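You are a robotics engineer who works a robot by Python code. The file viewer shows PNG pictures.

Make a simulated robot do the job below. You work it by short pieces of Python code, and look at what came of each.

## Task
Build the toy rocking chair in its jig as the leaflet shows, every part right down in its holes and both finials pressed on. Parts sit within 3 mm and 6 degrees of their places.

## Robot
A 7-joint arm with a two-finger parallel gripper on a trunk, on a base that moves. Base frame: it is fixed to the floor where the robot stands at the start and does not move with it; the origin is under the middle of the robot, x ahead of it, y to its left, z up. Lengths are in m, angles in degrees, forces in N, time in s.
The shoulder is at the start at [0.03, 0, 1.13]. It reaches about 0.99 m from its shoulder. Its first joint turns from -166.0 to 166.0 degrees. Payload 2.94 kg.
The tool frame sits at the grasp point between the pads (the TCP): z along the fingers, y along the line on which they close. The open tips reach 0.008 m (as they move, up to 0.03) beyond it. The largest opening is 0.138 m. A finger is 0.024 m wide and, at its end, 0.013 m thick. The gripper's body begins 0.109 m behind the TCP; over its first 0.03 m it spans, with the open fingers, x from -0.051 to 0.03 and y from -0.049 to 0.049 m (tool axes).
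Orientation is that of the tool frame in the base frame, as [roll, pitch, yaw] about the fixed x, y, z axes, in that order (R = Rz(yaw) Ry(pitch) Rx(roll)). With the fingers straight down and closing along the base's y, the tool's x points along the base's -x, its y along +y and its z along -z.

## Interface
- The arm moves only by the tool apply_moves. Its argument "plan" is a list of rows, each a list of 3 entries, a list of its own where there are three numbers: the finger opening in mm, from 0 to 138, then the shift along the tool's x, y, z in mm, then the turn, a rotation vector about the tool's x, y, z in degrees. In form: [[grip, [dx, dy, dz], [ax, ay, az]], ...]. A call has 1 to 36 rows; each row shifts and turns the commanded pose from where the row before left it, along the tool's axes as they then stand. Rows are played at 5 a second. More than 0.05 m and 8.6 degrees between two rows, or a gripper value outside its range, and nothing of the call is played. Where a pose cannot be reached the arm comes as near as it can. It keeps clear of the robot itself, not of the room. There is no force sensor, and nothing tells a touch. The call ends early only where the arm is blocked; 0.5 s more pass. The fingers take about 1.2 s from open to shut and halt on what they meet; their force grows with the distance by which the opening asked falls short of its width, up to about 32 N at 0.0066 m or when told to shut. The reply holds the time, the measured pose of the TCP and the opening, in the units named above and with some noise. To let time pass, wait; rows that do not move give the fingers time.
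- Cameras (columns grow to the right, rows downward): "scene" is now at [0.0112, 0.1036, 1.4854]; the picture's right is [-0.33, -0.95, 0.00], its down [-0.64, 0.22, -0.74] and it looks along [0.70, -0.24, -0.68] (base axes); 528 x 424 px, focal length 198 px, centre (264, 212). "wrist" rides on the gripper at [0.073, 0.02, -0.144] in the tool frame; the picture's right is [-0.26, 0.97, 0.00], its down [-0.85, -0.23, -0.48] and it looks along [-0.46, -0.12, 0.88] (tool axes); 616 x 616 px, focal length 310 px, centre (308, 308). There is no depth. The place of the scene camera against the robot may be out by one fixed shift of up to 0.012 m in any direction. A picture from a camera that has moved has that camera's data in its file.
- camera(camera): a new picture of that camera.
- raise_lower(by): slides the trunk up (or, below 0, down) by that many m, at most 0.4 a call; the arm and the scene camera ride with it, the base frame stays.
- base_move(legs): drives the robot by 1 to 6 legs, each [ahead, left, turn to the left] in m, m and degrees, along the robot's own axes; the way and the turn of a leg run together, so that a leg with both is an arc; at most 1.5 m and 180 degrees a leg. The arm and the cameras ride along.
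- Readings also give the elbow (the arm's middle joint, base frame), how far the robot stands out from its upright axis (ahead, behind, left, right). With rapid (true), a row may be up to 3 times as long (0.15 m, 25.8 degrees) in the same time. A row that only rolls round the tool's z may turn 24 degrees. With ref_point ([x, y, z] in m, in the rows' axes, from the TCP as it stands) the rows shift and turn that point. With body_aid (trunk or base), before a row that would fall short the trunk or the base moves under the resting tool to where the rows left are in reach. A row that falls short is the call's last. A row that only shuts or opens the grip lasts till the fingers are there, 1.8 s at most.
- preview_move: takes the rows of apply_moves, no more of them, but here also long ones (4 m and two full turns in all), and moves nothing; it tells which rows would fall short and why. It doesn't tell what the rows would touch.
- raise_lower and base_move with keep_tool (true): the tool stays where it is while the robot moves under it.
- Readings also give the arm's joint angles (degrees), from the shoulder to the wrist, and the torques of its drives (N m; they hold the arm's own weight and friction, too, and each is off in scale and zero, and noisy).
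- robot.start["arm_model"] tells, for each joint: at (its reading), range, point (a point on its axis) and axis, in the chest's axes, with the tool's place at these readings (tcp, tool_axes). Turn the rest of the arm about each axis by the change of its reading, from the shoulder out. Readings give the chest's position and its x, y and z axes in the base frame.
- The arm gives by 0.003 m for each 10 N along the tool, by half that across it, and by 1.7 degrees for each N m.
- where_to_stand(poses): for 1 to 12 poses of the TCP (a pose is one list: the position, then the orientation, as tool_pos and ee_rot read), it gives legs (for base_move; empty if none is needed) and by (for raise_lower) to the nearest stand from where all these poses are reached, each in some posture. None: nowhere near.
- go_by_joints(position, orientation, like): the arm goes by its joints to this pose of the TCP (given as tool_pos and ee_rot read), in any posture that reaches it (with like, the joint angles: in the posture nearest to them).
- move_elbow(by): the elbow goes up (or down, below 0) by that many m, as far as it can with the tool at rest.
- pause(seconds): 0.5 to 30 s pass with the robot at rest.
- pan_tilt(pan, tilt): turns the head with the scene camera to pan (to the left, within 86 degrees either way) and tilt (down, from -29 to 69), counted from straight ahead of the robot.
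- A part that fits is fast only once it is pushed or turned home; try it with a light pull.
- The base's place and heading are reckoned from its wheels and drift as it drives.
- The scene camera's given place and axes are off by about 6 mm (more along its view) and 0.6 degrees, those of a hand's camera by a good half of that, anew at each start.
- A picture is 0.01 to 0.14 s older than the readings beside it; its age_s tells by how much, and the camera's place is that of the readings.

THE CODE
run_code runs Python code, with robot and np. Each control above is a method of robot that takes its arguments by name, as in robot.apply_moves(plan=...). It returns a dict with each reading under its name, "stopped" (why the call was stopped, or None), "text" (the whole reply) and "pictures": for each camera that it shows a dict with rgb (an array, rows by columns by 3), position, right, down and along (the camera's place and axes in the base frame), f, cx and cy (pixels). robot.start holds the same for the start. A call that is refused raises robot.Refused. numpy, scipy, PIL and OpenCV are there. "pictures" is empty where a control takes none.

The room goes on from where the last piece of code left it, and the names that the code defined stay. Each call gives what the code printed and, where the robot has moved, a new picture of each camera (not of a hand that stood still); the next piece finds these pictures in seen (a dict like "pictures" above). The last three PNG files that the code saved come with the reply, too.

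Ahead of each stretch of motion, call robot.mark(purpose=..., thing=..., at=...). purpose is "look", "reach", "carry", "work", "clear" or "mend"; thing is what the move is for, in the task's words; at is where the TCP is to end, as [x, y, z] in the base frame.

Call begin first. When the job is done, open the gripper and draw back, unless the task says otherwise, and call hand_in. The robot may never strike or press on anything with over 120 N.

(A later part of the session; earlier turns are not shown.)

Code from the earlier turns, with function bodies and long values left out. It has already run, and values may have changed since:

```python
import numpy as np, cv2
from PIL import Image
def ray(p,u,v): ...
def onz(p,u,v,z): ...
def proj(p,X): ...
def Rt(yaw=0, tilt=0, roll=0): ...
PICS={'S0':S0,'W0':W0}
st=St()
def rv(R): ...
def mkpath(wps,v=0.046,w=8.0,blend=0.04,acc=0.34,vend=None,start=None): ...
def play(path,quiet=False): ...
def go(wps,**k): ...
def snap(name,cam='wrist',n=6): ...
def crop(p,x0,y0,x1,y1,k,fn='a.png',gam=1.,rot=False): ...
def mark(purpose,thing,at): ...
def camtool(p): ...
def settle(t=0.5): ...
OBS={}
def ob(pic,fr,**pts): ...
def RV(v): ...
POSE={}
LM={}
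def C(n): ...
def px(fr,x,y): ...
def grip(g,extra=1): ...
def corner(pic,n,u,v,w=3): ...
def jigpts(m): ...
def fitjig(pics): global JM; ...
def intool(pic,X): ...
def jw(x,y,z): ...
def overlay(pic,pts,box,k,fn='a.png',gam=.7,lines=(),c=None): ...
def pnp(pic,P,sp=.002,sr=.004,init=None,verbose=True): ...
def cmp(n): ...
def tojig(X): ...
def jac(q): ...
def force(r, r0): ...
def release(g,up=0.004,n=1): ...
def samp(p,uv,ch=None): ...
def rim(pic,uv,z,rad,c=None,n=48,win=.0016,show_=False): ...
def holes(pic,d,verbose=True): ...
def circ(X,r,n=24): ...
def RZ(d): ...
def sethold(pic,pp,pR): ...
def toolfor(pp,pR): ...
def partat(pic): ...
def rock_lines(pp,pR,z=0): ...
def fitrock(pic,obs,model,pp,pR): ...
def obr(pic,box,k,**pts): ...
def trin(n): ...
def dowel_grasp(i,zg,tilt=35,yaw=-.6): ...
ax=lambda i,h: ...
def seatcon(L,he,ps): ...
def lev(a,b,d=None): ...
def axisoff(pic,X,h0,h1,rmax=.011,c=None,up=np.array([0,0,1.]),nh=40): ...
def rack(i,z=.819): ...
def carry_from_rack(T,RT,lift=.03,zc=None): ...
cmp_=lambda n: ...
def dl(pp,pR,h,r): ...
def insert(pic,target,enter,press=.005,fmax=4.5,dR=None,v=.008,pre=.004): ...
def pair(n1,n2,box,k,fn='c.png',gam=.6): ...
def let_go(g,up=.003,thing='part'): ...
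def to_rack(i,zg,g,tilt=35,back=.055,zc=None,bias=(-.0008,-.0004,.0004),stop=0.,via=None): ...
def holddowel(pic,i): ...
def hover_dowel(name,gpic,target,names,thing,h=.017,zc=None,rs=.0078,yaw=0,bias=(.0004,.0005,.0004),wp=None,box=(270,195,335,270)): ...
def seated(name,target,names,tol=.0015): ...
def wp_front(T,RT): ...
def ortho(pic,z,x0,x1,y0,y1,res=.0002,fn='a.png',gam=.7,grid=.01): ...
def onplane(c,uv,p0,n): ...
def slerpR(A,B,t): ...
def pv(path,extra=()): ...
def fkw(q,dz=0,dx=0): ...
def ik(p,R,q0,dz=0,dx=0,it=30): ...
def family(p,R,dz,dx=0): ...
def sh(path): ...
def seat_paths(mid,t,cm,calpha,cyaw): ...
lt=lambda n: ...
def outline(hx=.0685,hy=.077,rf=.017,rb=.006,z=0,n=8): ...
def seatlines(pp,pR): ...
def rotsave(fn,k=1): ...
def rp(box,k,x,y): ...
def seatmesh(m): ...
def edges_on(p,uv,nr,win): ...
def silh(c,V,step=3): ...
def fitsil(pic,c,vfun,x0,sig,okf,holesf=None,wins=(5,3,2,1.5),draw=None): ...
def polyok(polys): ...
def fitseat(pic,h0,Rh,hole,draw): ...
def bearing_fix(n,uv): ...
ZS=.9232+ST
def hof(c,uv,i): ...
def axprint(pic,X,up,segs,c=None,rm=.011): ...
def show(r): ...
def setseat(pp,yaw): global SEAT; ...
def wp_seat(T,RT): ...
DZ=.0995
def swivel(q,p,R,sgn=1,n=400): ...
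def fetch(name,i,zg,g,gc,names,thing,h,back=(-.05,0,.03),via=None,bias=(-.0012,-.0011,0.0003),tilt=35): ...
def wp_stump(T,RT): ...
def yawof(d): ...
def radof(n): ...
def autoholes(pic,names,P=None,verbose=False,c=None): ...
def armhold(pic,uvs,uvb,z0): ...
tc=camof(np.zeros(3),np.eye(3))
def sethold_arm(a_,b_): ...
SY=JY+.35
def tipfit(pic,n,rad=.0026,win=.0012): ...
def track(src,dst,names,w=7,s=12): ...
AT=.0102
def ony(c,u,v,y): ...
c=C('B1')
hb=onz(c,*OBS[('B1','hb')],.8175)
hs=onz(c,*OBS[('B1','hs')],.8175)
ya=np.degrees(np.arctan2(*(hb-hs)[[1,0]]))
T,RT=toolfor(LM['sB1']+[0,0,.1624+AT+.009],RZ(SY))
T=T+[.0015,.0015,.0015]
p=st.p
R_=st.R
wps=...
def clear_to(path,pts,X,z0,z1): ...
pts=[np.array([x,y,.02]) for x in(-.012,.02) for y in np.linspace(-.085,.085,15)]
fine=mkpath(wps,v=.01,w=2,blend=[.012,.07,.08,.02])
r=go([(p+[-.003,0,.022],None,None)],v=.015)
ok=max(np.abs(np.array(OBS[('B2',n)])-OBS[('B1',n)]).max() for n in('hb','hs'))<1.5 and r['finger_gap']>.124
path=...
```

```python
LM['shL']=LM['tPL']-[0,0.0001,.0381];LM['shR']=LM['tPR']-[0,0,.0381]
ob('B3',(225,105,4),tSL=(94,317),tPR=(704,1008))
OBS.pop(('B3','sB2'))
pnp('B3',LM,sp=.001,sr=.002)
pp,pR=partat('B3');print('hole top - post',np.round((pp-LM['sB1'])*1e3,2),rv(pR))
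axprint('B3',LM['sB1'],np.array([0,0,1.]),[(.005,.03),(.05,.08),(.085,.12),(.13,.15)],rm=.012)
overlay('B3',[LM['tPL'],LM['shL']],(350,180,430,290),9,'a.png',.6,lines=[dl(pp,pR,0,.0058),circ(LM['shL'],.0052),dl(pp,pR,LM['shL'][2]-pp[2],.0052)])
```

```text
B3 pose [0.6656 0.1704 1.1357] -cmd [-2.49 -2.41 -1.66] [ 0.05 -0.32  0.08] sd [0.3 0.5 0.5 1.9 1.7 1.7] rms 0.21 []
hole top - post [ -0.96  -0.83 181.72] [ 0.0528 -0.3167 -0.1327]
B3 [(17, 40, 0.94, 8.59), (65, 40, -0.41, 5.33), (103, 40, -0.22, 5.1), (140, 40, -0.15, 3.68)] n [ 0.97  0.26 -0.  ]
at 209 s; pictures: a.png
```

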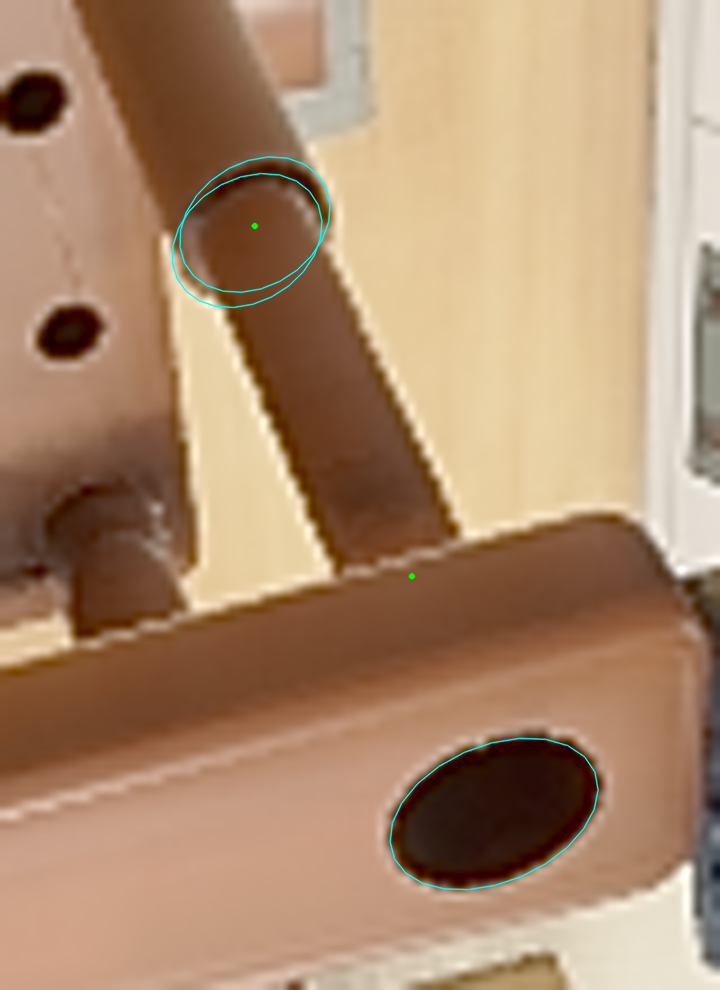

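```python
r0=st.last
dR=RV(np.radians([0,.25,0])) if abs(rv(RV([0,.01,0]))[1]-.573)<.01 else RV([0,.25,0])
print(rv(dR))
Rn=dR@st.R;p0=st.p+[.0008,.0011,0]+(st.R@st.hold[0]-Rn@st.hold[0])
r=play(mkpath([(p0+[0,0,-.004],Rn,None),(p0+[0,0,-.0135],Rn,None)],v=.008,blend=.002),quiet=True);f=force(r,r0);print(f)
if f[2]<2.5:
    r=go([(p0+[0,0,-.0435],Rn,None)],v=.014);print(force(r,r0));settle()
snap('B4');autoholes('B4',['sB3','sB4','sB2'],verbose=True);track('B3','B4',['tSL','tPR']);pnp('B4',LM,sp=.001,sr=.002)
pp,pR=partat('B4');print('hole top - post',np.round((pp-LM['sB1'])*1e3,2),rv(pR))
overlay('B4',[LM['tPL']],(370,235,450,335),9,'a.png',.55,lines=[dl(pp,pR,0,.0058),dl(pp,pR,LM['tPL'][2]-pp[2]-.002,.00375),dl(pp,pR,0,.00375)])
```

```text
[0.   0.25 0.  ]
[ 0.   0.2 -0.6]
t 211.2 pos [0.6666 0.1738 1.0918] err [-2.3 -0.1 -2.3] [ 0.07 -0.03  0.11] gap 0.126 stop None q [-41, 56, 9, 50, -22, 92, 140] elbow [0.43 0.03 1.4 ]
[ 0.1 -0.  -1.4]
sB3 [ 0.3 -0.8] r 3.76 e 0.13 | sB4 [ 0.5 -0.7] r 3.76 e 0.1 | sB2 [-0.1 -0.8] r 3.71 e 0.03 | B4 ['sB3', 'sB4', 'sB2']
tSL [-0.13 32.84] 0.94 | tPR [15.5 49. ] 0.97 | 
B4 pose [0.6662 0.1734 1.094 ] -cmd [-2.69 -0.51 -0.08] [ 0.19 -0.14  0.03] sd [0.3 0.5 0.6 2.1 1.5 1.8] rms 0.51 [('tSL', [1.4, 0.2])]
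hole top - post [ -0.37   2.14 139.65] [ 0.1868  0.11   -0.1877]
at 212 s; pictures: scene, wrist, a.png
```

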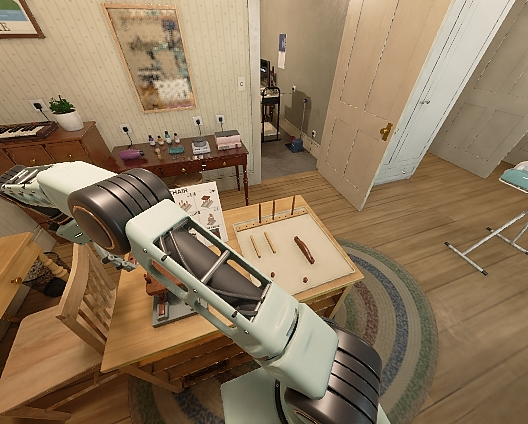

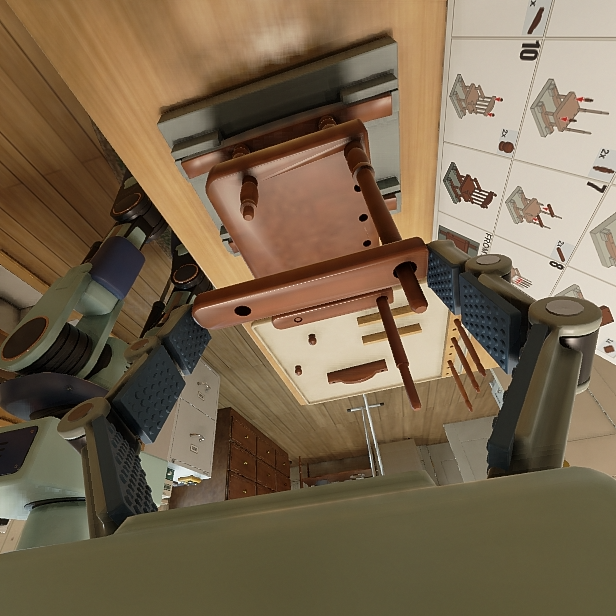

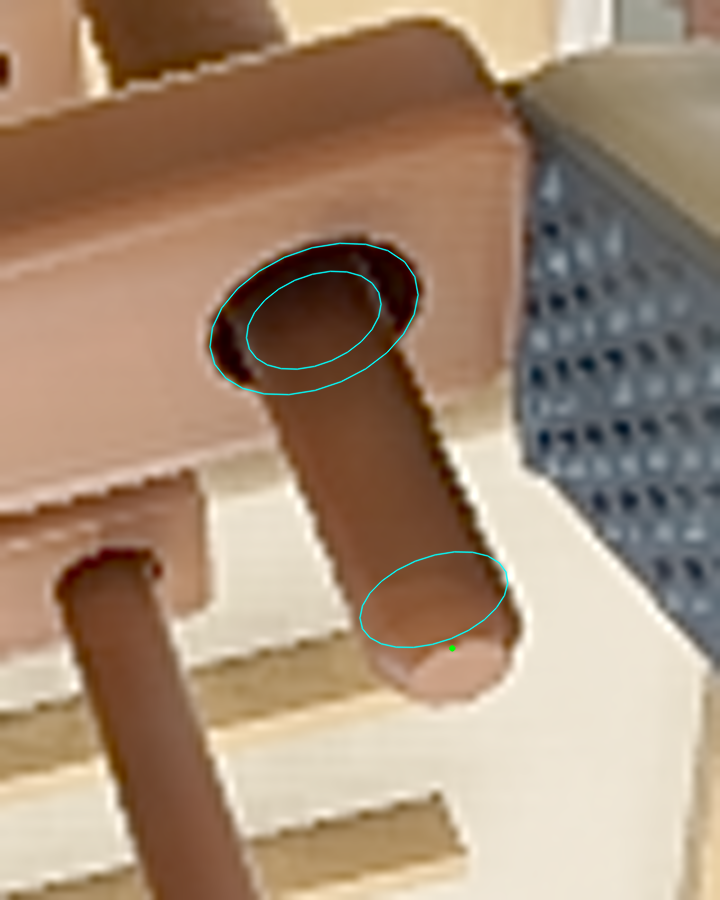

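```python
print([k for k in LM if k.startswith('j')], {k:LM[k] for k in LM if k.startswith('j')})
overlay('B4',[LM[k] for k in ['tPR','tSL','tSR','tPL','sB2','sB3','sB4','shR']],(235,175,435,420),4,'a.png')
overlay('B4',[LM[k] for k in LM if k.startswith('j')],(145,25,415,265),4,'b.png')
```

```text
['jBR', 'jFR', 'jFL'] {'jBR': array([0.7817, 0.0136, 0.8333]), 'jFR': array([0.5345, 0.0149, 0.8285]), 'jFL': array([0.5366, 0.2039, 0.8298])}
at 212 s; pictures: a.png, b.png
```

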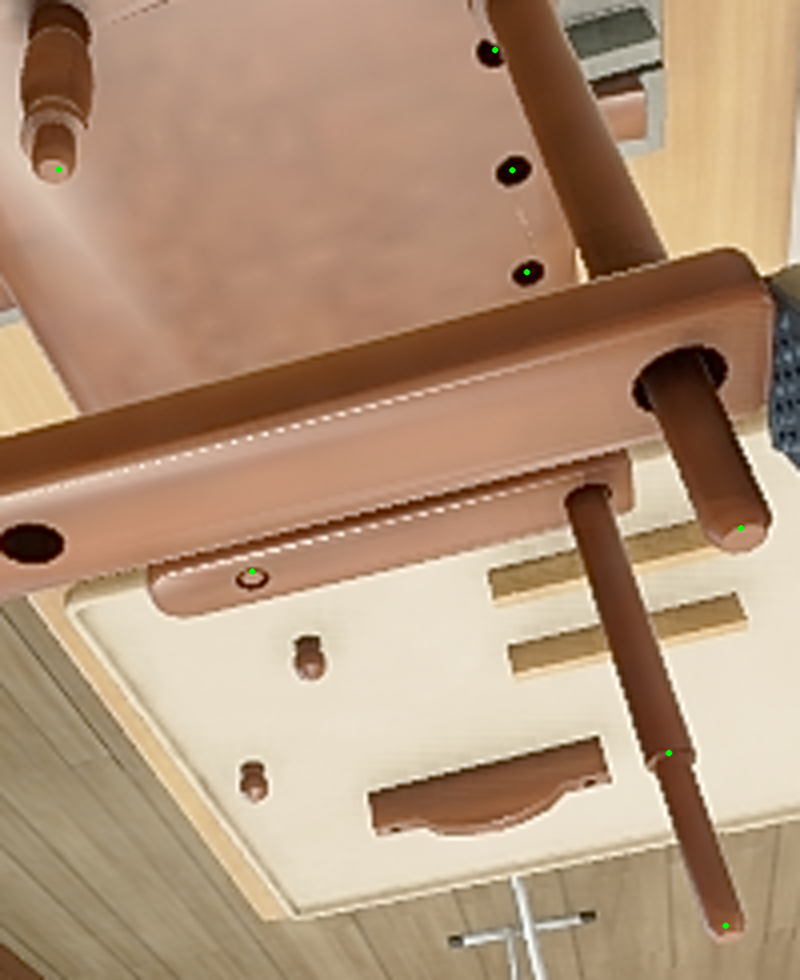

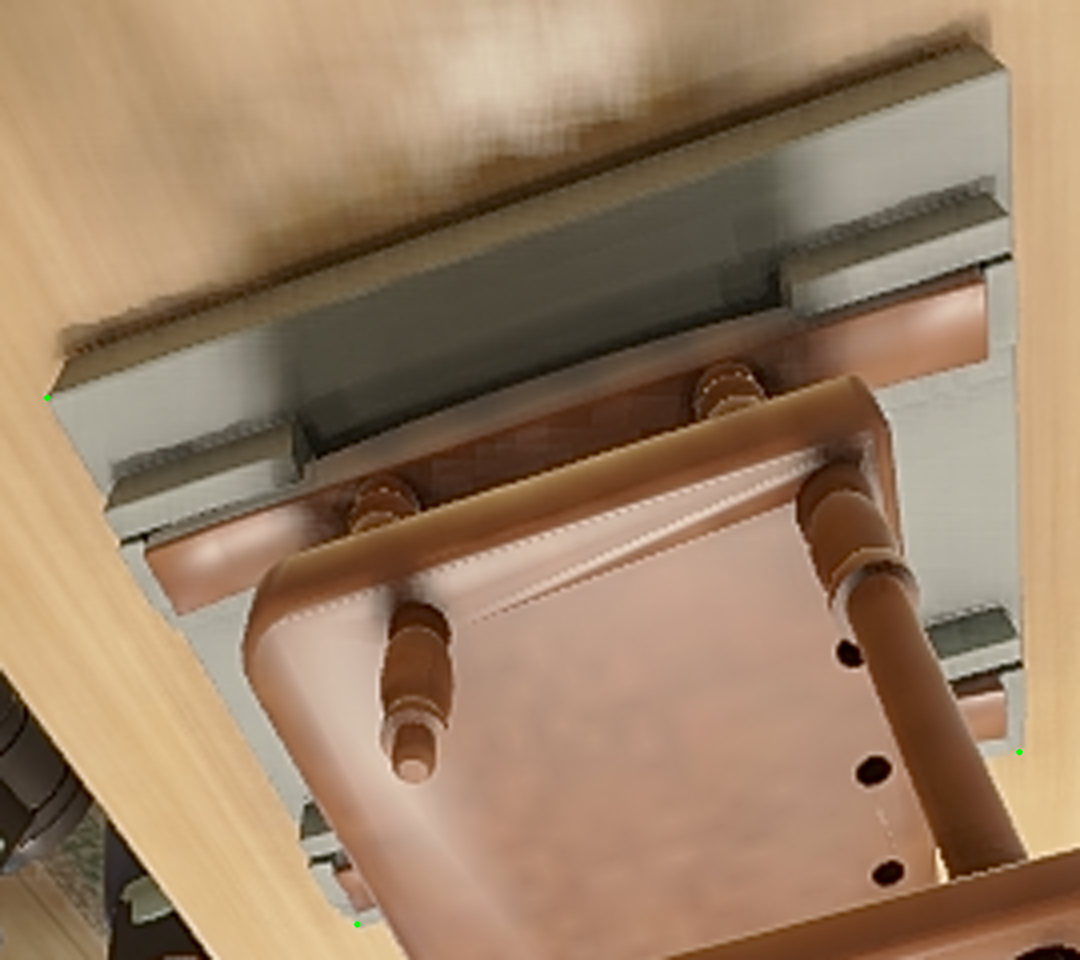

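```python
crop(PICS['B4'],400,390,435,420,14,'a.png',.6);crop(PICS['B4'],235,195,265,228,14,'b.png',.6)
ob('B4',(235,175,4),tSL=(53,170),tPR=(728,934),tSR=(253,577),crestA=(395,829),crestB=(589,783))
ob('B4',(370,235,9),tPL=(458,668))
ob('B4',(145,25,4),jFL=(48,398))
OBS.pop(('B4','sB2'))
pnp('B4',LM,sp=.002,sr=.003)
pp,pR=partat('B4');print('hole top - post',np.round((pp-LM['sB1'])*1e3,2),rv(pR))
ob('B3',(225,105,4),crestA=(423,1048),crestB=(612,998));pnp('B3',LM,sp=.002,sr=.003)
print(np.round((partat('B3')[0]-LM['sB1'])*1e3,2))
for n in('B3','B4'): print(fkw(PICS[n]['q'],DZ)[0],PICS[n]['meas'][0],camtool(PICS[n])[0],PICS[n]['cmd'][0])
axprint('B4',pp*[1,1,0]+[0,0,ZS],np.array([0,0,1.]),[(.05,.08),(.085,.11),(.148,.158)],rm=.012)
```

```text
B4 pose [0.6665 0.1725 1.0923] -cmd [-2.42 -1.42 -1.81] [ 0.24 -0.02  0.01] sd [0.1 0.4 0.3 0.8 1.2 1. ] rms 0.34 [('tSL', [0.9, 0.3])]
hole top - post [ -0.12   1.23 137.81] [ 0.2395  0.2318 -0.2015]
B3 pose [0.666  0.1702 1.1358] -cmd [-2.14 -2.59 -1.52] [ 0.12 -0.23 -0.04] sd [0.3 0.4 0.4 1.4 1.8 1.2] rms 0.21 []
[ -0.61  -1.12 181.79]
[0.6645 0.1727 1.1343] [0.6649 0.1721 1.1346] [0.6662 0.1724 1.1358] [0.6681 0.1728 1.1374]
[0.6653 0.1743 1.091 ] [0.6666 0.1737 1.0922] [0.6663 0.1739 1.0935] [0.6689 0.1739 1.0941]
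B4 [(65, 40, -0.52, 5.14), (98, 40, -0.3, 5.1), (153, 40, -0.22, 3.68)] n [ 0.97  0.24 -0.  ]
at 212 s; pictures: a.png, b.png
```

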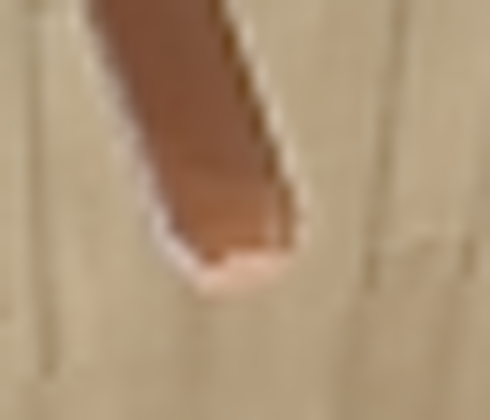

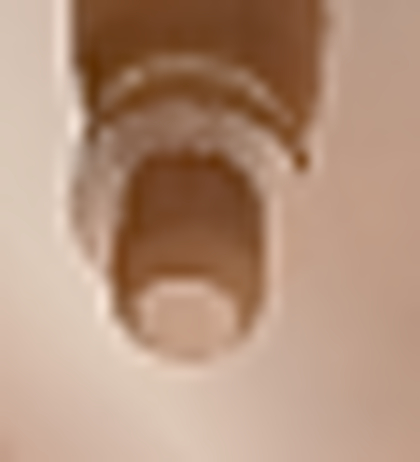

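```python
r0=st.last
p0=st.p+[0,-.0007,0]
r=play(mkpath([(p0+[0,0,-.0015],None,None),(p0+[0,0,-.007],None,None)],v=.004,blend=.001),quiet=True);f=force(r,r0);print(f,r['tool_pos'][2]-r0['tool_pos'][2])
if f[2]<2.:
    r=go([(p0+[0,0,-.0135],None,None)],v=.008);f=force(r,r0);print(f)
if f[2]<2.:
    r=go([(p0+[0,0,-.1378+.0494+.0045+AT],None,None)],v=.016);f=force(r,r0);print(f)
settle()
snap('B5');autoholes('B5',['sB2','sB3','sB4'],verbose=True);pnp('B5',LM,sp=.001,sr=.002)
overlay('B5',[LM[k] for k in ['tPR','tSL','tSR','tPL','sB2','sB3','sB4','shR','shL','jFL','crestA','crestB']],(130,130,500,500),2.6,'a.png')
```

```text
[ 0.1 -0.2 -0.5] -0.005600000000000049
t 213.6 pos [0.6667 0.1717 1.079 ] err [-2.2 -1.5 -1.6] [ 0.07 -0.12  0.15] gap 0.126 stop None q [-40, 56, 10, 51, -24, 90, 141] elbow [0.43 0.02 1.4 ]
[ 0.1 -0.4  0.2]
t 215.1 pos [0.6655 0.172  1.0186] err [-3.4 -1.2 -1.8] [ 0.27 -0.12 -0.05] gap 0.126 stop None q [-41, 60, 9, 54, -24, 84, 143] elbow [0.44 0.03 1.38]
[ 0.3 -0.1  0.2]
sB2 [-0.8 -1.1] r 4.1 e 0.13 | sB3 [-3.9 -2.1] r 4.64 e 0.07 | sB4 [-0.3 -0.4] r 3.79 e 0.11 | B5 ['sB2', 'sB3', 'sB4']
B5 pose [0.6657 0.1711 1.0196] -cmd [-3.27 -2.14 -0.76] [ 0.21 -0.15  0.09] sd [0.3 0.8 0.9 2.  2.  2. ] rms 1.41 [('sB3', [3.2, 1.1])]
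at 216 s; pictures: scene, wrist, a.png
```

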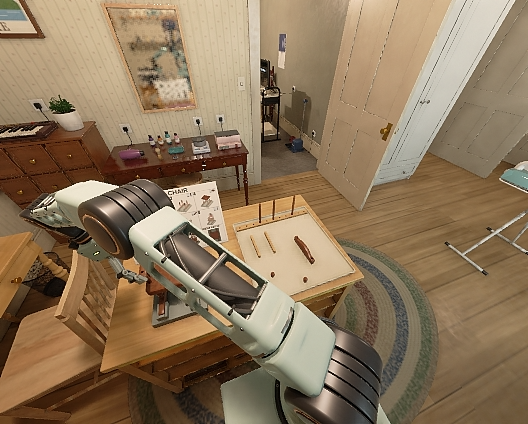

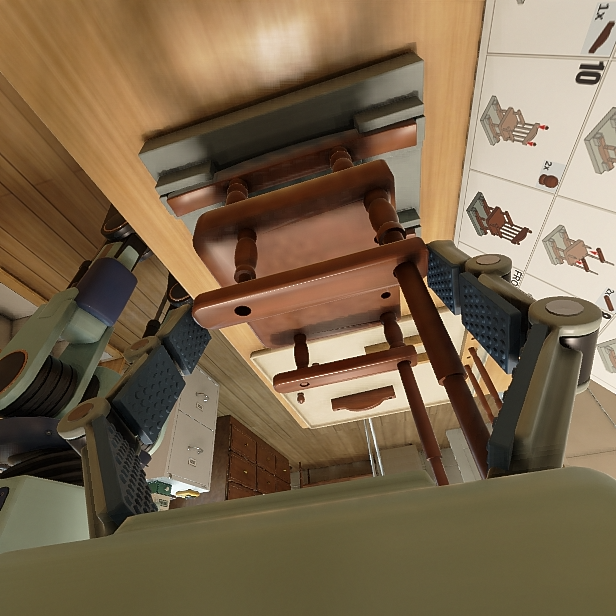

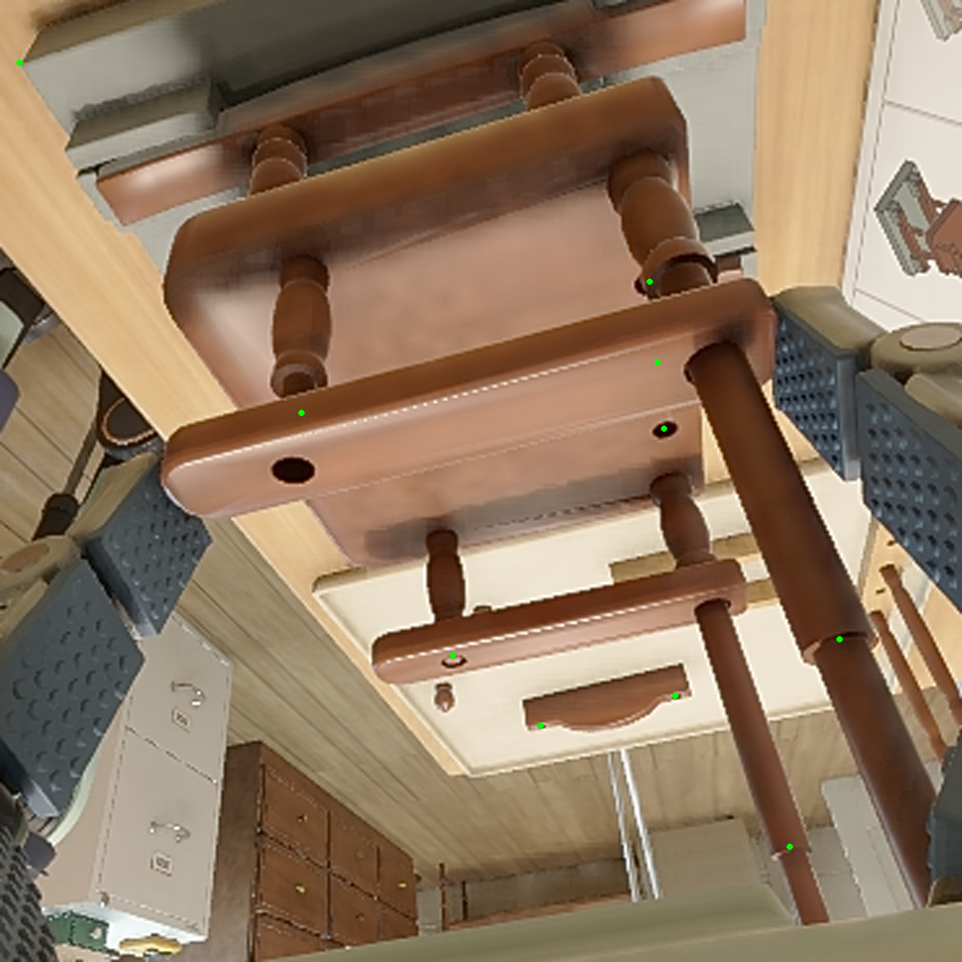

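```python
for n in('sB2','sB3'): OBS.pop(('B5',n),None)
track('B4','B5',['crestA','crestB','tSR'],w=5,s=10);corner('B5','jFL',138.3,154.3)
print(OBS[('B5','jFL')])
pnp('B5',LM,sp=.0015,sr=.002)
pp,pR=partat('B5');sm=pp-pR[:,0]*.0872;print('big - post',np.round((pp-LM['sB1'])*1e3,2),'small - stump',np.round((sm-LM['tSL'])*1e3,2),rv(pR))
axprint('B5',LM['sFL'],np.array([0,0,1.]),[(.002,.008),(.012,.028),(.034,.039)],rm=.011)
axprint('B5',LM['sB1'],np.array([0,0,1.]),[(.002,.008),(.012,.028),(.075,.09),(.09,.12),(.128,.15)],rm=.011)
overlay('B5',[],(220,220,275,325),9,'a.png',.55,lines=[dl(sm,pR,0,.0043),dl(sm,pR,LM['sFL'][2]+.0395-sm[2],.0062),dl(sm,pR,LM['sFL'][2]-sm[2],.0062)])
overlay('B5',[LM['shL']],(425,350,485,410),12,'b.png',.55,lines=[circ(LM['shL'],.0052)])
```

```text
crestA [ 4.32 27.06] 0.99 | crestB [ 8.14 27.1 ] 0.99 | tSR [ 6.37 64.74] 0.74 | 
(138.0369415283203, 154.91062927246094)
B5 pose [0.6655 0.1715 1.019 ] -cmd [-3.46 -1.77 -1.41] [ 0.21 -0.13  0.06] sd [0.3 0.3 0.5 1.  1.4 1.1] rms 0.4 [('tSR', [-0.0, -1.1])]
big - post [-1.14  0.21 64.6 ] small - stump [-1.34  0.12 15.39] [ 0.2052  0.1227 -0.1548]
B5 [(5, 40, -1.1, 5.84), (20, 40, -1.1, 6.81), (37, 40, -1.13, 6.12)] n [ 0.91 -0.42  0.  ]
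B5 [(5, 40, 1.24, 8.87), (20, 40, -0.76, 7.29), (82, 40, -0.48, 5.29), (105, 40, -0.48, 5.29), (139, 40, -0.48, 3.85)] n [ 0.97  0.25 -0.  ]
at 216 s; pictures: a.png, b.png
```

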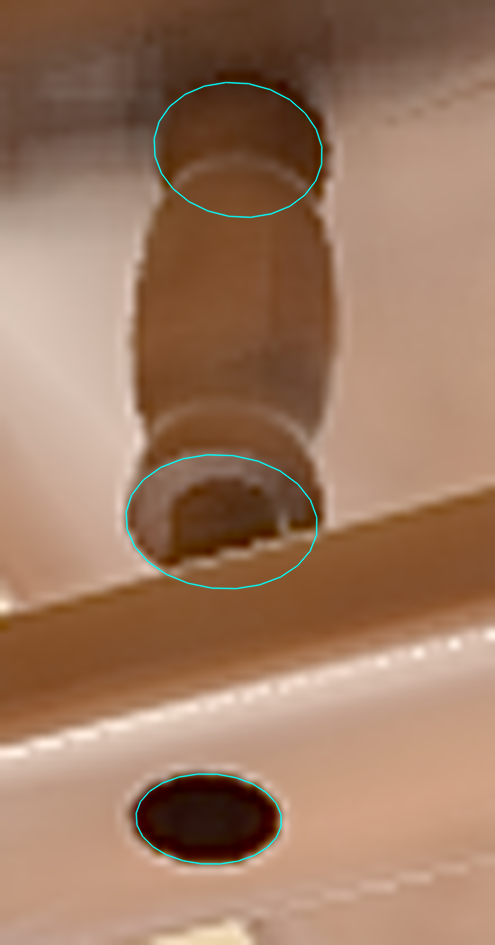

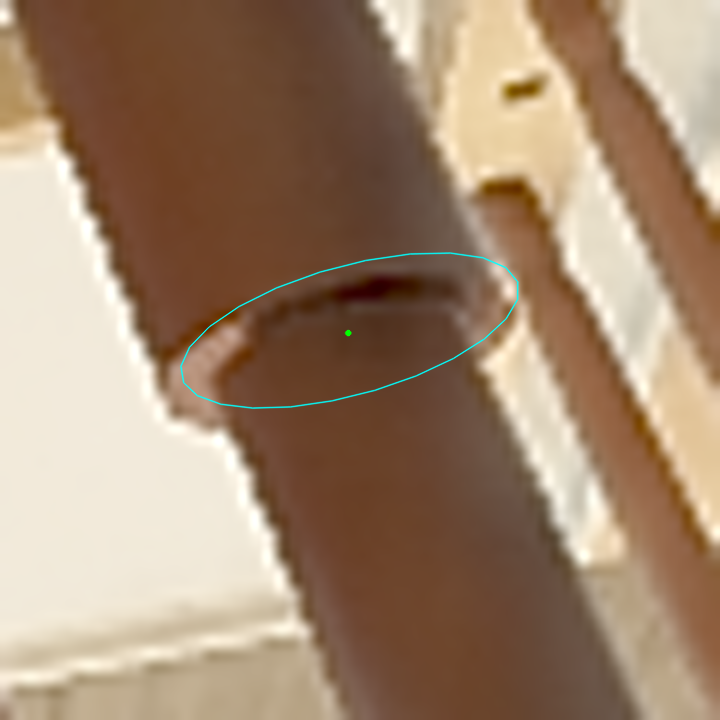

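```python
r0=st.last
p0=st.p+[.0005,0,0];zh=-.0148
r=play(mkpath([(p0+[0,0,-.003],None,None),(p0+[0,0,zh+.003],None,None)],v=.005,blend=.0015),quiet=True);f=force(r,r0);print('in',f,r['tool_pos'][2]-r0['tool_pos'][2])
if f[2]<3.5:
    r=go([(p0+[0,0,zh-.0045],None,None)],v=.006);print('seated',force(r,r0),r['tool_pos'][2]-r0['tool_pos'][2])
snap('B6');autoholes('B6',['sB4']);track('B5','B6',['crestA','crestB','tSR','jFL'],w=5,s=10);pnp('B6',LM,sp=.001,sr=.002)
pp,pR=partat('B6');print('hole top - post',np.round((pp-LM['sB1'])*1e3,2))
pair('B5','B6',(190,215,450,345),2.2,gam=.6)
```

```text
in [-0.  -0.   0.1] -0.0121
t 217.7 pos [0.6661 0.172  1.0036] err [-3.3 -1.2  2.5] [ 0.06 -0.3   0.02] gap 0.126 stop None q [-41, 61, 9, 54, -24, 83, 143] elbow [0.44 0.03 1.37]
seated [-0.7 -0.6 11.4] -0.015099999999999891
B6 ['sB4']
crestA [0.46 6.03] 1.0 | crestB [0.98 5.83] 0.99 | tSR [ 0.21 15.65] 0.93 | jFL [-6.01  8.07] 0.99 | 
B6 pose [0.6665 0.1712 1.0046] -cmd [-2.9  -2.04  3.52] [ 0.21 -0.28  0.02] sd [0.3 0.3 0.4 1.  1.5 1.1] rms 0.4 [('tSR', [0.1, -1.1])]
hole top - post [-0.06 -0.09 50.37]
at 218 s; pictures: scene, wrist, c.png
```

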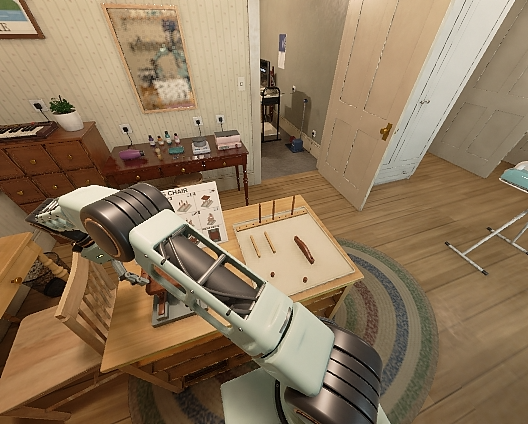

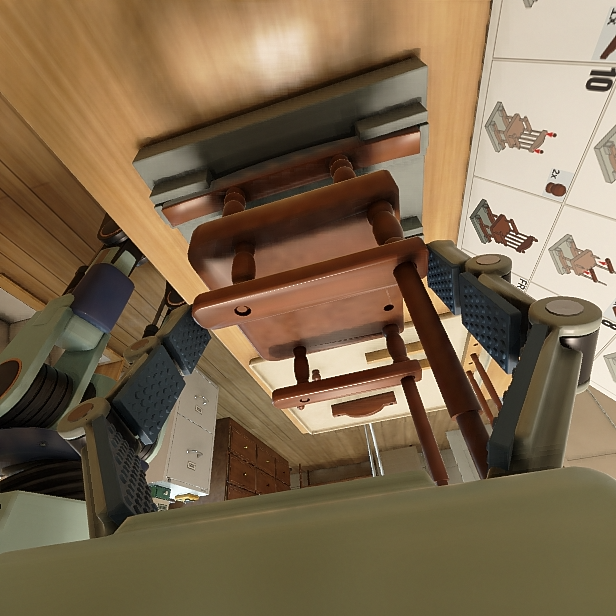

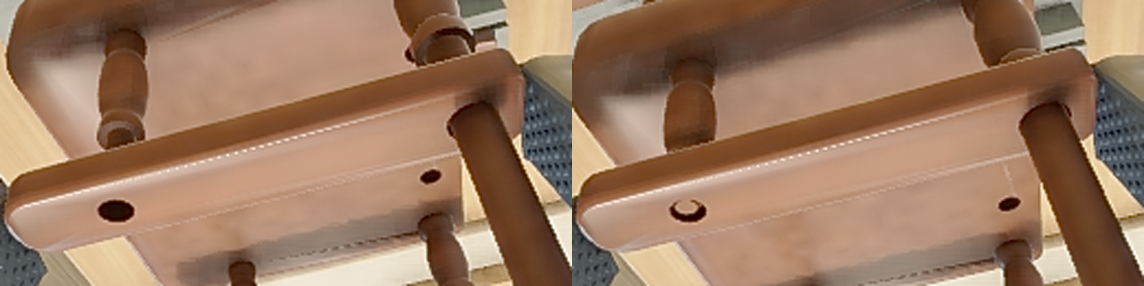

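```python
def onx(c,u,v,x):
    o,d=ray(c,u,v);return o+d*(x-o[0])/d[0]
def toolortho(pic,x,y0,y1,z0,z1,res=.00015,fn='a.png'):
    ys=np.arange(y0,y1,res);zs=np.arange(z1,z0,-res);X=np.stack(np.broadcast_arrays(x,ys[None,:],zs[:,None]),-1)
    im=(np.clip(samp(PICS[pic],proj(tc,X))/255,0,1)**.6*255).astype(np.uint8).copy()
    for z in np.arange(np.ceil(z0/.01)*.01,z1,.01): k=int(round((z1-z)/res));im[k:k+1,::6]=(0,255,255);cv2.putText(im,'%d'%round(z*1e3),(0,k-2),0,.4,(0,0,255))
    for y in np.arange(np.ceil(y0/.01)*.01,y1,.01): k=int(round((y-y0)/res));im[::6,k:k+1]=(0,255,255);cv2.putText(im,'%d'%round(y*1e3),(k+1,12),0,.35,(0,0,255))
    Image.fromarray(im).save(fn)
print({k:round(PICS[k]['gap'],4) for k in PICS if 'gap' in PICS[k] and PICS[k]['gap']<.02})
toolortho('A9',.013,-.055,.055,-.11,.035,fn='a.png')
toolortho('B0',.013,.0,.11,-.11,.035,fn='b.png')
```

```text
{'G1': 0.0179, 'J2': 0.0179, 'J3': 0.0179, 'J4': 0.0179, 'J5': 0.0179, 'G2': 0.0181, 'J6': 0.0181, 'J7': 0.0181, 'J8': 0.0181, 'J8b': 0.0181, 'J9': 0.0181, 'Ja': 0.0181, 'G3': 0.0169, 'K0': 0.0169, 'K1': 0.0169, 'G4': 0.0169, 'K2': 0.0169, 'K3': 0.0169, 'G5': 0.0171, 'K4': 0.0171, 'K5': 0.0171, 'G6': 0.0166, 'K6': 0.0166, 'K7': 0.0166, 'G7': 0.0112, 'S2': 0.0112, 'P0': 0.0112, 'P1': 0.0112, 'G8': 0.0113, 'P2': 0.0113, 'P3': 0.0113, 'G9': 0.0136, 'U0': 0.0136, 'U1': 0.0136, 'Ga': 0.0137, 'U2': 0.0137, 'U3': 0.0137}
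at 218 s; pictures: a.png, b.png
```

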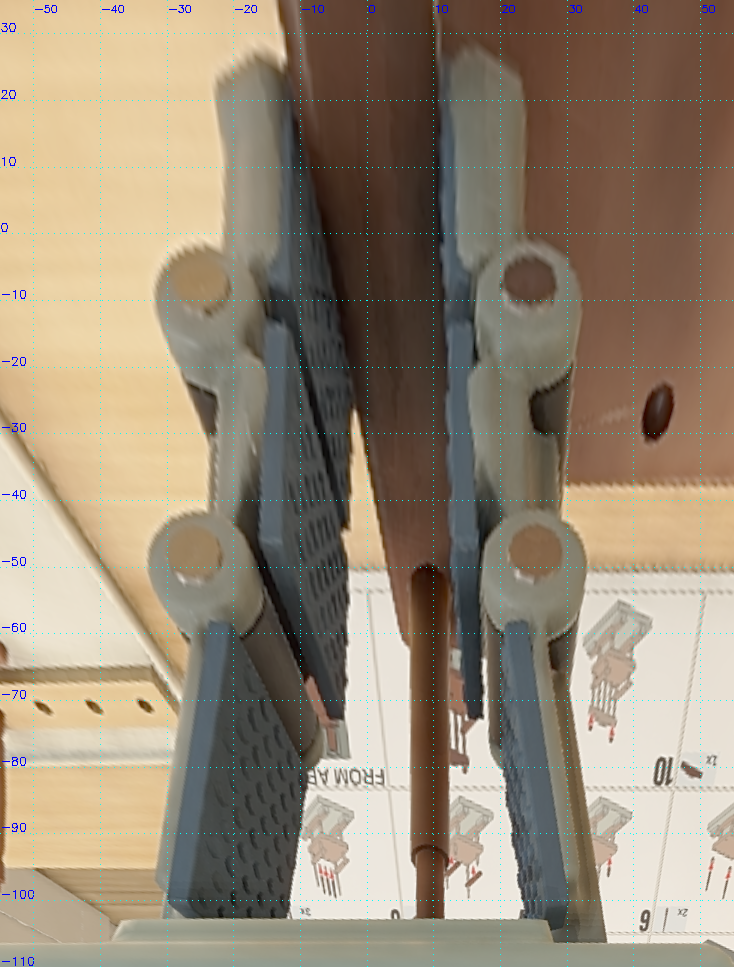

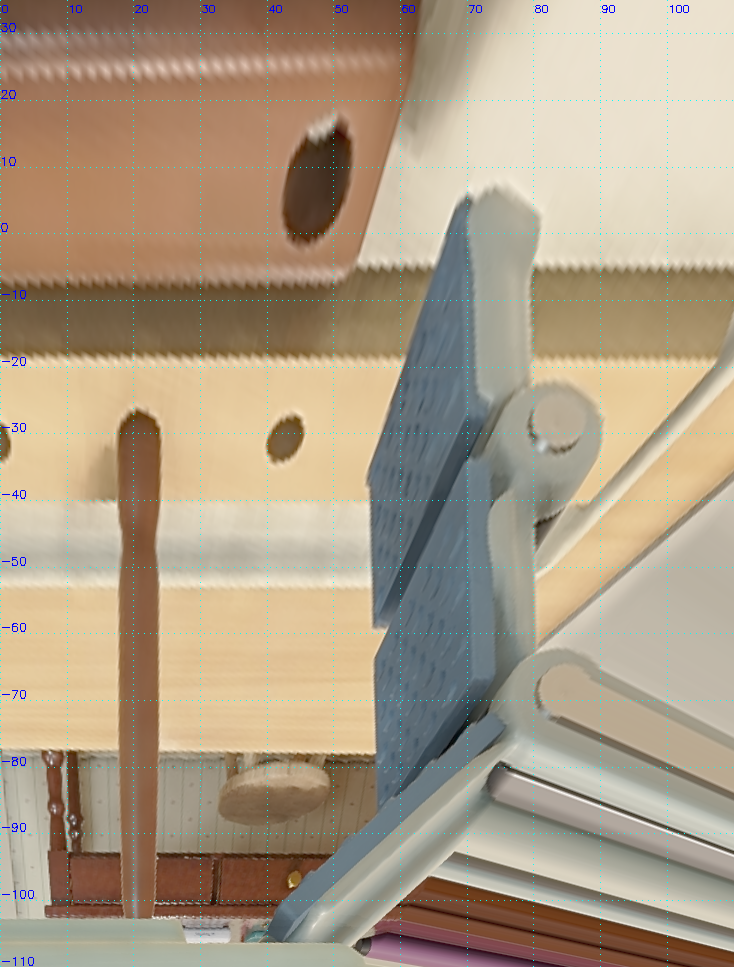

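```python
for k in ['G3','K0','G4','K2','G5','K4','G6','K6','G7','P0','G8','P2','G9','U0','Ga','U2']:
    p=PICS[k];print(k,np.round(p['cmd'][0],3),round(np.degrees(np.arccos(-p['cmd'][1][2,2]))),np.round(p['q']).astype(int))
prof=[]
for pic,i in(('A9',3),('B1',3),('B1',5),('Ga',3),('Ga',5),('G9',5),('G8',5),('G7',5),('G7',3),('G8',3)):
    h,m,r_,n=axisoff(pic,rack(i),.002,.133,nh=132)
    if len(h)>30: print(pic,i,[(a,round(float(np.median(r_[(h>a/1e3)&(h<a/1e3+.005)])*1e3),1)) for a in range(5,130,8) if((h>a/1e3)&(h<a/1e3+.005)).sum()>2])
```

```text
G3 [ 0.884 -0.198  0.873] 35 [  4  48   5  94 -30   4  26]
K0 [0.695 0.163 0.931] 35 [-68  40 -29 104 -25  17  70]
G4 [ 0.884 -0.235  0.873] 35 [ 12  49  10  93 -33   5  24]
K2 [0.696 0.053 0.931] 35 [-65  34 -36 119 -25   5  63]
G5 [ 0.887 -0.464  0.873] 35 [ 50  65  42  74 -44  23  -3]
K4 [0.606 0.164 0.931] 35 [-98  45 -56 116  27  15  33]
G6 [ 0.888 -0.54   0.873] 35 [ 54  72  46  61 -36  32 -19]
K6 [0.604 0.054 0.93 ] 35 [-90  32 -53 132  33   1  14]
G7 [ 0.884 -0.274  0.899] 35 [-30  81 -63  89 -62 -49 103]
P0 [0.707 0.172 1.045] 35 [-95  80 -86 101 -95 -50 173]
G8 [ 0.886 -0.35   0.899] 35 [ 32  62  24  84 -61   6  32]
P2 [0.708 0.044 1.045] 35 [-58  31 -30 118 -38   7  72]
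G9 [ 0.887 -0.426  0.859] 35 [  4  74 -34  74 -80 -35  87]
U0 [0.621 0.173 1.005] 35 [-86  43 -41 114 -13  11  70]
Ga [ 0.889 -0.579  0.86 ] 35 [ 20  87 -44  43 -90 -48 104]
U2 [0.622 0.046 1.008] 35 [-82  36 -47 131 -22  -4  68]
A9 3 [(5, 5.3), (13, 4.3), (21, 5.0), (29, 5.2), (37, 5.4), (45, 5.6), (53, 5.8), (61, 5.9), (69, 5.8), (77, 5.5), (85, 5.5), (93, 5.4), (101, 4.7), (109, 5.2), (117, 5.4), (125, 3.0)]
B1 3 [(5, 5.6), (13, 4.7), (21, 5.5), (29, 5.8), (37, 5.9), (45, 6.1), (53, 6.1), (61, 6.3), (69, 5.9), (77, 6.5)]
B1 5 [(5, 5.5), (13, 4.7), (21, 5.4), (29, 5.7), (37, 5.8), (45, 6.0), (53, 5.9), (61, 8.3), (69, 7.0), (77, 6.8)]
G9 5 [(5, 5.6), (13, 4.8), (21, 5.5), (29, 5.8), (37, 5.8), (45, 6.0), (53, 5.6), (61, 6.0), (69, 5.9), (77, 4.4), (85, 4.5), (117, 4.0)]
G8 5 [(5, 5.5), (13, 4.8), (21, 5.5), (29, 5.6), (37, 5.8), (45, 6.1), (53, 6.3), (61, 4.9), (69, 4.7), (77, 5.2), (101, 5.2), (109, 4.8), (117, 7.7), (125, 7.5)]
G7 5 [(5, 5.6), (13, 4.7), (21, 5.5), (29, 5.6), (37, 5.8), (45, 6.0), (53, 6.3), (61, 6.3), (69, 6.2), (77, 5.9), (85, 5.8), (93, 5.8), (101, 5.3), (109, 5.3), (117, 5.6), (125, 3.8)]
G7 3 [(5, 5.5), (13, 4.7), (21, 5.5), (29, 5.8), (37, 6.0), (45, 6.1), (53, 6.1), (61, 5.1), (69, 4.7), (77, 4.9), (101, 6.0), (109, 6.5), (117, 6.4), (125, 8.4)]
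G8 3 [(5, 5.5), (13, 4.9), (21, 5.6), (29, 5.8), (37, 5.9), (45, 6.0), (53, 6.3), (61, 6.3), (69, 6.2), (77, 5.9), (85, 5.7), (93, 5.7), (101, 5.2), (109, 6.0), (117, 4.9), (125, 4.4)]
at 218 s; pictures: none, as the robot has not moved
```

```python
def finger_pts(g):
    P=[]
    for x in np.linspace(-.013,.013,7):
        for z in np.linspace(-.05,.0297,30): P.append((x*12/13,g/2+.013,z))
        for zc in(-.008,-.049):
            for a in np.linspace(-np.pi/2,np.pi/2,13): P.append((x,g/2+.0137+.0078*np.cos(a),zc+.0078*np.sin(a)))
    return np.array(P)
rsp=lambda h:np.interp(h,[0,.005,.013,.021,.03,.06,.085,.101,.109,.117,.1244,.1245,.134,.1341],[.0056,.0056,.0047,.0055,.0058,.0063,.0058,.0053,.0048,.0056,.0056,.0037,.0037,-.02])
rpo=lambda h:np.interp(h,[0,.1243,.1244,.1624,.1625],[.0052,.0052,.00375,.00375,-.02])
for t in(30,35,40,45):
    for hg in(.075,.09,.10):
        o=[]
        for g in(.0115,.017):
            R=Rt(0,t);W=(finger_pts(g)-[0,0,.019])@R.T+[0,0,hg];d=np.hypot(W[:,0],W[:,1]-.032)
            m=[min((d-f(W[:,2]+dz)).min() for dz in np.linspace(0,.03,7)) for f in(rsp,rpo)];o.append(np.round(np.array(m)*1e3,1))
        print(t,hg,o)
```

```text
30 0.075 [array([-0.4, -0. ]), array([-3. , -2.6])]
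30 0.09 [array([-0.4, -0. ]), array([-3. , -2.6])]
30 0.1 [array([1.5, 1.4]), array([-1.1, -1.2])]
35 0.075 [array([0.6, 1. ]), array([-1.6, -1.2])]
35 0.09 [array([0.6, 1. ]), array([-1.6, -1.2])]
35 0.1 [array([2.5, 2.5]), array([0.3, 0.3])]
40 0.075 [array([2. , 2.4]), array([0.2, 0.6])]
40 0.09 [array([2. , 2.4]), array([0.2, 0.6])]
40 0.1 [array([3.6, 3.8]), array([1. , 1.4])]
45 0.075 [array([3.6, 4. ]), array([1.8, 2.2])]
45 0.09 [array([3.6, 4. ]), array([1.8, 2.2])]
45 0.1 [array([3.6, 4.9]), array([1.8, 2.6])]
at 218 s; pictures: none, as the robot has not moved
```

```python
ZG=.019;TS=45;HG=.088
def spgrasp(i,yaw):
    TG,RG=dowel_grasp(i,.819+HG,TS,yaw);return TG+[-.0005,-.0007,.0003],RG
TG,RG=spgrasp(3,-10)
p=st.p+[0,0,.004];R_=st.R
wps=[(p-R_[:,2]*.07,None,138,.025),((.645,.185,1.16),slerpR(R_,RG,.12),138),((.66,-.06,1.16),slerpR(R_,RG,.6),60),((.76,-.27,1.04),RG,32),(TG-RG[:,2]*.075,RG,32),(TG,RG,32,.02)]
bl=[.02,.04,.08,.06,.025]
path=mkpath(wps,blend=bl,start=(p,R_,138));print(pv([(p,R_,138)]+path))
q=np.array(st.last['joint angles'],float)
for a,A,g in path:
    q,e=ik(a,A,q,DZ);print(np.round(a,3),round(g),np.round(q).astype(int),round(e,4))
# finger clearance to the left post while backing out
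def fingers_all(g):
    P=[]
    tip=.0297-.022*(g/.138)**2
    for s in(-1,1):
        for x in(-.013,0,.013):
            for z in np.linspace(-.08,0,12):
                for y in(g/2,g/2+.02): P.append((x,s*y,tip+z))
    return np.array(P)
fine=mkpath(wps,v=.01,w=2,blend=bl,start=(p,R_,138))
for X,z1 in((LM['sB1'],1.11),(LM['sB5'],1.11)):
    m=[]
    for a,A,g in fine:
        W=fingers_all(g/1e3)@A.T+a;m.append(np.hypot(np.hypot(*(W-X)[:,:2].T),np.maximum(W[:,2]-z1,0)).min())
    print(np.round(np.array(m[:40:2])*1e3).astype(int),round(min(m)*1e3,1))
```

```text
(23, 'every row is in reach')
[0.67 0.18 1.02] 138 [-41  62   9  50 -23  86 142] 0.0
[0.67  0.189 1.043] 138 [-42  62   9  46 -23  90 141] 0.0
[0.668 0.198 1.07 ] 138 [-43  62   9  41 -23  94 140] 0.0
[0.659 0.194 1.109] 138 [-44  57   9  46 -25  95 138] 0.0
[0.648 0.178 1.15 ] 135 [-44  49   9  55 -27  93 134] 0.0001
[0.648 0.135 1.16 ] 122 [-42  40  10  70 -30  85 129] 0.0
[0.651 0.09  1.16 ] 108 [-39  33   9  83 -34  77 125] 0.0
[0.654 0.045 1.16 ] 93 [-36  26   9  94 -38  69 121] 0.0
[ 0.657 -0.001  1.159] 79 [-33  20   8 105 -43  61 116] 0.0
[ 0.664 -0.045  1.153] 67 [-29  15   6 113 -49  51 112] 0.0
[ 0.676 -0.087  1.141] 58 [-26  13   3 120 -56  42 110] 0.0001
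[ 0.691 -0.126  1.122] 51 [-23  13   0 125 -67  32 111] 0.0
[ 0.709 -0.162  1.102] 46 [-20  15  -6 128 -83  23 118] 0.0
[ 0.726 -0.199  1.081] 42 [ -15   19   -9  129 -114   16  139] 0.0
[ 0.744 -0.235  1.06 ] 37 [   1   23    1  128 -145   17  157] 0.0001
[ 0.766 -0.265  1.035] 33 [  13   29    8  125 -161   20  163] 0.0
[ 0.795 -0.285  1.007] 32 [  18   36   10  119 -167   20  164] 0.0001
[ 0.825 -0.297  0.979] 32 [  18   43   10  112 -168   20  163] 0.0
[ 0.845 -0.303  0.959] 32 [  18   47   10  107 -169   19  163] 0.0
[ 0.859 -0.305  0.945] 32 [  17   50    9  103 -168   19  163] 0.0
[ 0.872 -0.308  0.931] 32 [  17   53    9  100 -168   18  163] 0.0
[ 0.882 -0.31   0.921] 32 [  16   56    9   97 -168   18  162] 0.0
[ 21  21  21  22  22  18  16  28  38  38  38  43  54  69  85 103 120 138 156 173] 15.9
[117 124 131 138 141 140 139 139 134 122 105  89  74  60  49  41  32  31  40  54] 30.4
at 218 s; pictures: scene, wrist
```

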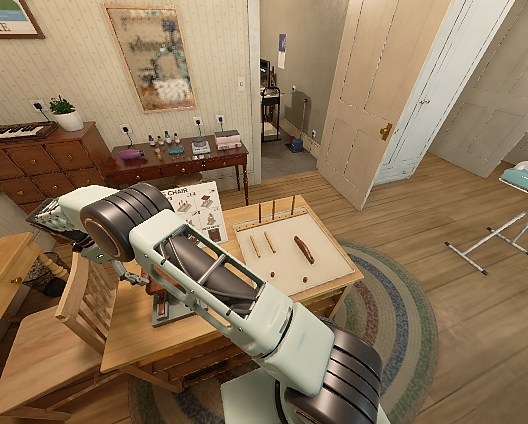

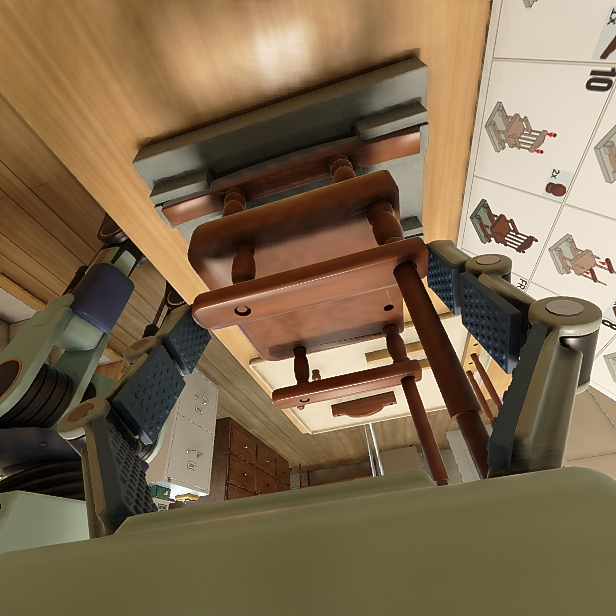

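```python
def simq(path,q=None,step=1):
    q=np.array(st.last['joint angles'] if q is None else q,float);o=[]
    for k,(a,A,g) in enumerate(path):
        q,e=ik(a,A,q,DZ)
        if k%step==0 or k==len(path)-1: o.append(np.round(q).astype(int).tolist())
    print(o);return q
wps=[(p-R_[:,2]*.07,None,138,.025),((.645,.185,1.16),Rt(-80,20),138),((.67,-.06,1.16),Rt(-25,12),60),((.77,-.275,1.05),Rt(-8,18),32),(TG-RG[:,2]*.075,Rt(-10,40),32),(TG-RG[:,2]*.04,RG,32,.03),(TG,RG,32,.02)]
bl=[.02,.04,.08,.05,.02,.01]
path=mkpath(wps,blend=bl,start=(p,R_,138));print(pv([(p,R_,138)]+path));simq(path)
fine=mkpath(wps,v=.01,w=2,blend=bl,start=(p,R_,138))
for X,z1 in((LM['sB1'],1.11),(LM['sB5'],1.11)):
    m=[]
    for a,A,g in fine:
        W=fingers_all(g/1e3)@A.T+a;m.append(np.hypot(np.hypot(*(W-X)[:,:2].T),np.maximum(W[:,2]-z1,0)).min())
    print(round(min(m)*1e3,1))
```

```text
(24, 'every row is in reach')
[[-41, 62, 9, 50, -23, 86, 142], [-42, 62, 9, 46, -23, 90, 141], [-43, 62, 9, 42, -23, 94, 140], [-42, 55, 10, 48, -24, 93, 137], [-41, 47, 12, 57, -24, 90, 131], [-37, 40, 13, 68, -25, 84, 124], [-32, 34, 15, 78, -25, 77, 115], [-26, 29, 16, 85, -26, 71, 105], [-21, 25, 18, 92, -25, 66, 94], [-15, 21, 19, 97, -23, 61, 82], [-8, 19, 20, 102, -21, 56, 68], [-1, 18, 20, 104, -19, 51, 55], [4, 19, 19, 106, -19, 46, 45], [9, 21, 19, 106, -19, 42, 38], [13, 24, 18, 105, -19, 38, 30], [18, 28, 18, 104, -19, 34, 23], [21, 32, 18, 103, -21, 28, 18], [19, 36, 12, 105, -26, 15, 21], [9, 39, -1, 107, -29, -1, 28], [0, 46, -13, 106, -25, -15, 31], [-2, 51, -16, 103, -22, -20, 30], [-2, 54, -15, 100, -22, -20, 31], [-1, 56, -15, 97, -22, -19, 31]]
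15.6
29.5
at 218 s; pictures: scene, wrist
```

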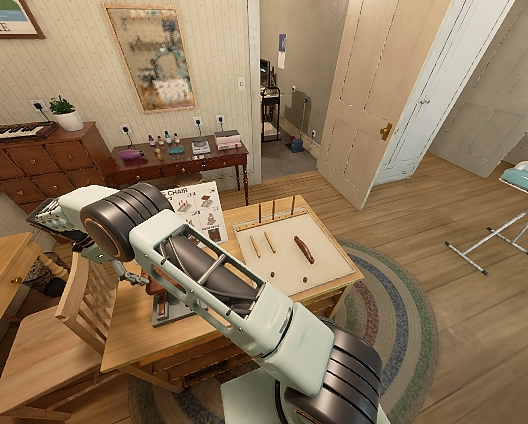

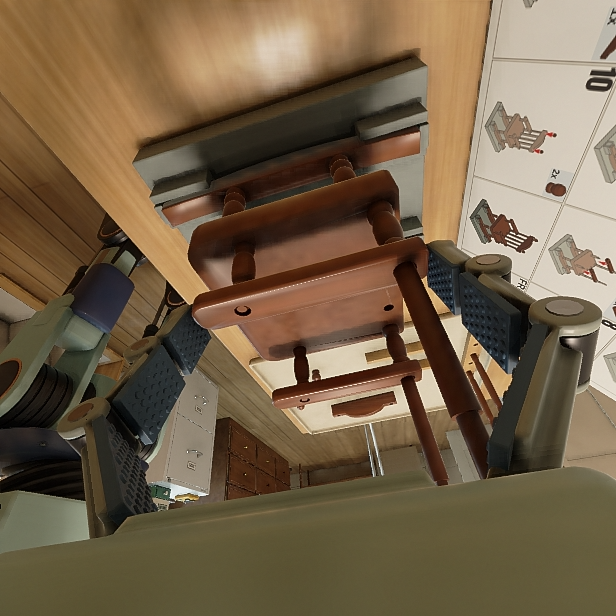

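```python
let_go(138,.004,'arm')
path=mkpath(wps,blend=bl);t=pv(path);print(t)
def grabbed(name,i,names,h=.134):
    snap(name);autoholes(name,names);pnp(name,LM,sp=.001,sr=.002)
    holddowel(name,i);st.hold[0][1]=-.0002
    overlay(name,[rack(j) for j in range(11)],(200,130,420,420),3,'a.png',.7,lines=[[rack(i),rack(i,.819+h)]])
if 'every' in t[1]:
    mark('reach','spindle',TG)
    r=play(path+[(TG,RG,2)]*2)
    grabbed('G10',3,['rk0','rk1','rk2','rk4','rk6','rk7'])
```

```text
(23, 'every row is in reach')
t 224.2 pos [ 0.882  -0.31    0.9212] err [-0.4 -0.5  0.5] [-0.14 -0.38  0.43] gap 0.0121 stop None q [0, 56, -13, 97, -20, -20, 28] elbow [ 0.51 -0.2   1.4 ]
G10 ['rk0', 'rk1', 'rk2', 'rk4', 'rk6', 'rk7']
G10 pose [ 0.882  -0.3098  0.9215] -cmd [-0.33 -0.3   0.77] [-0.1  -0.39  0.4 ] sd [0.3 0.2 0.2 1.3 2.  1.2] rms 0.04 []
raw [63.1018  1.0887 82.0031] [-0.712  -0.0005 -0.7021]
at 224 s; pictures: scene, wrist, a.png
```

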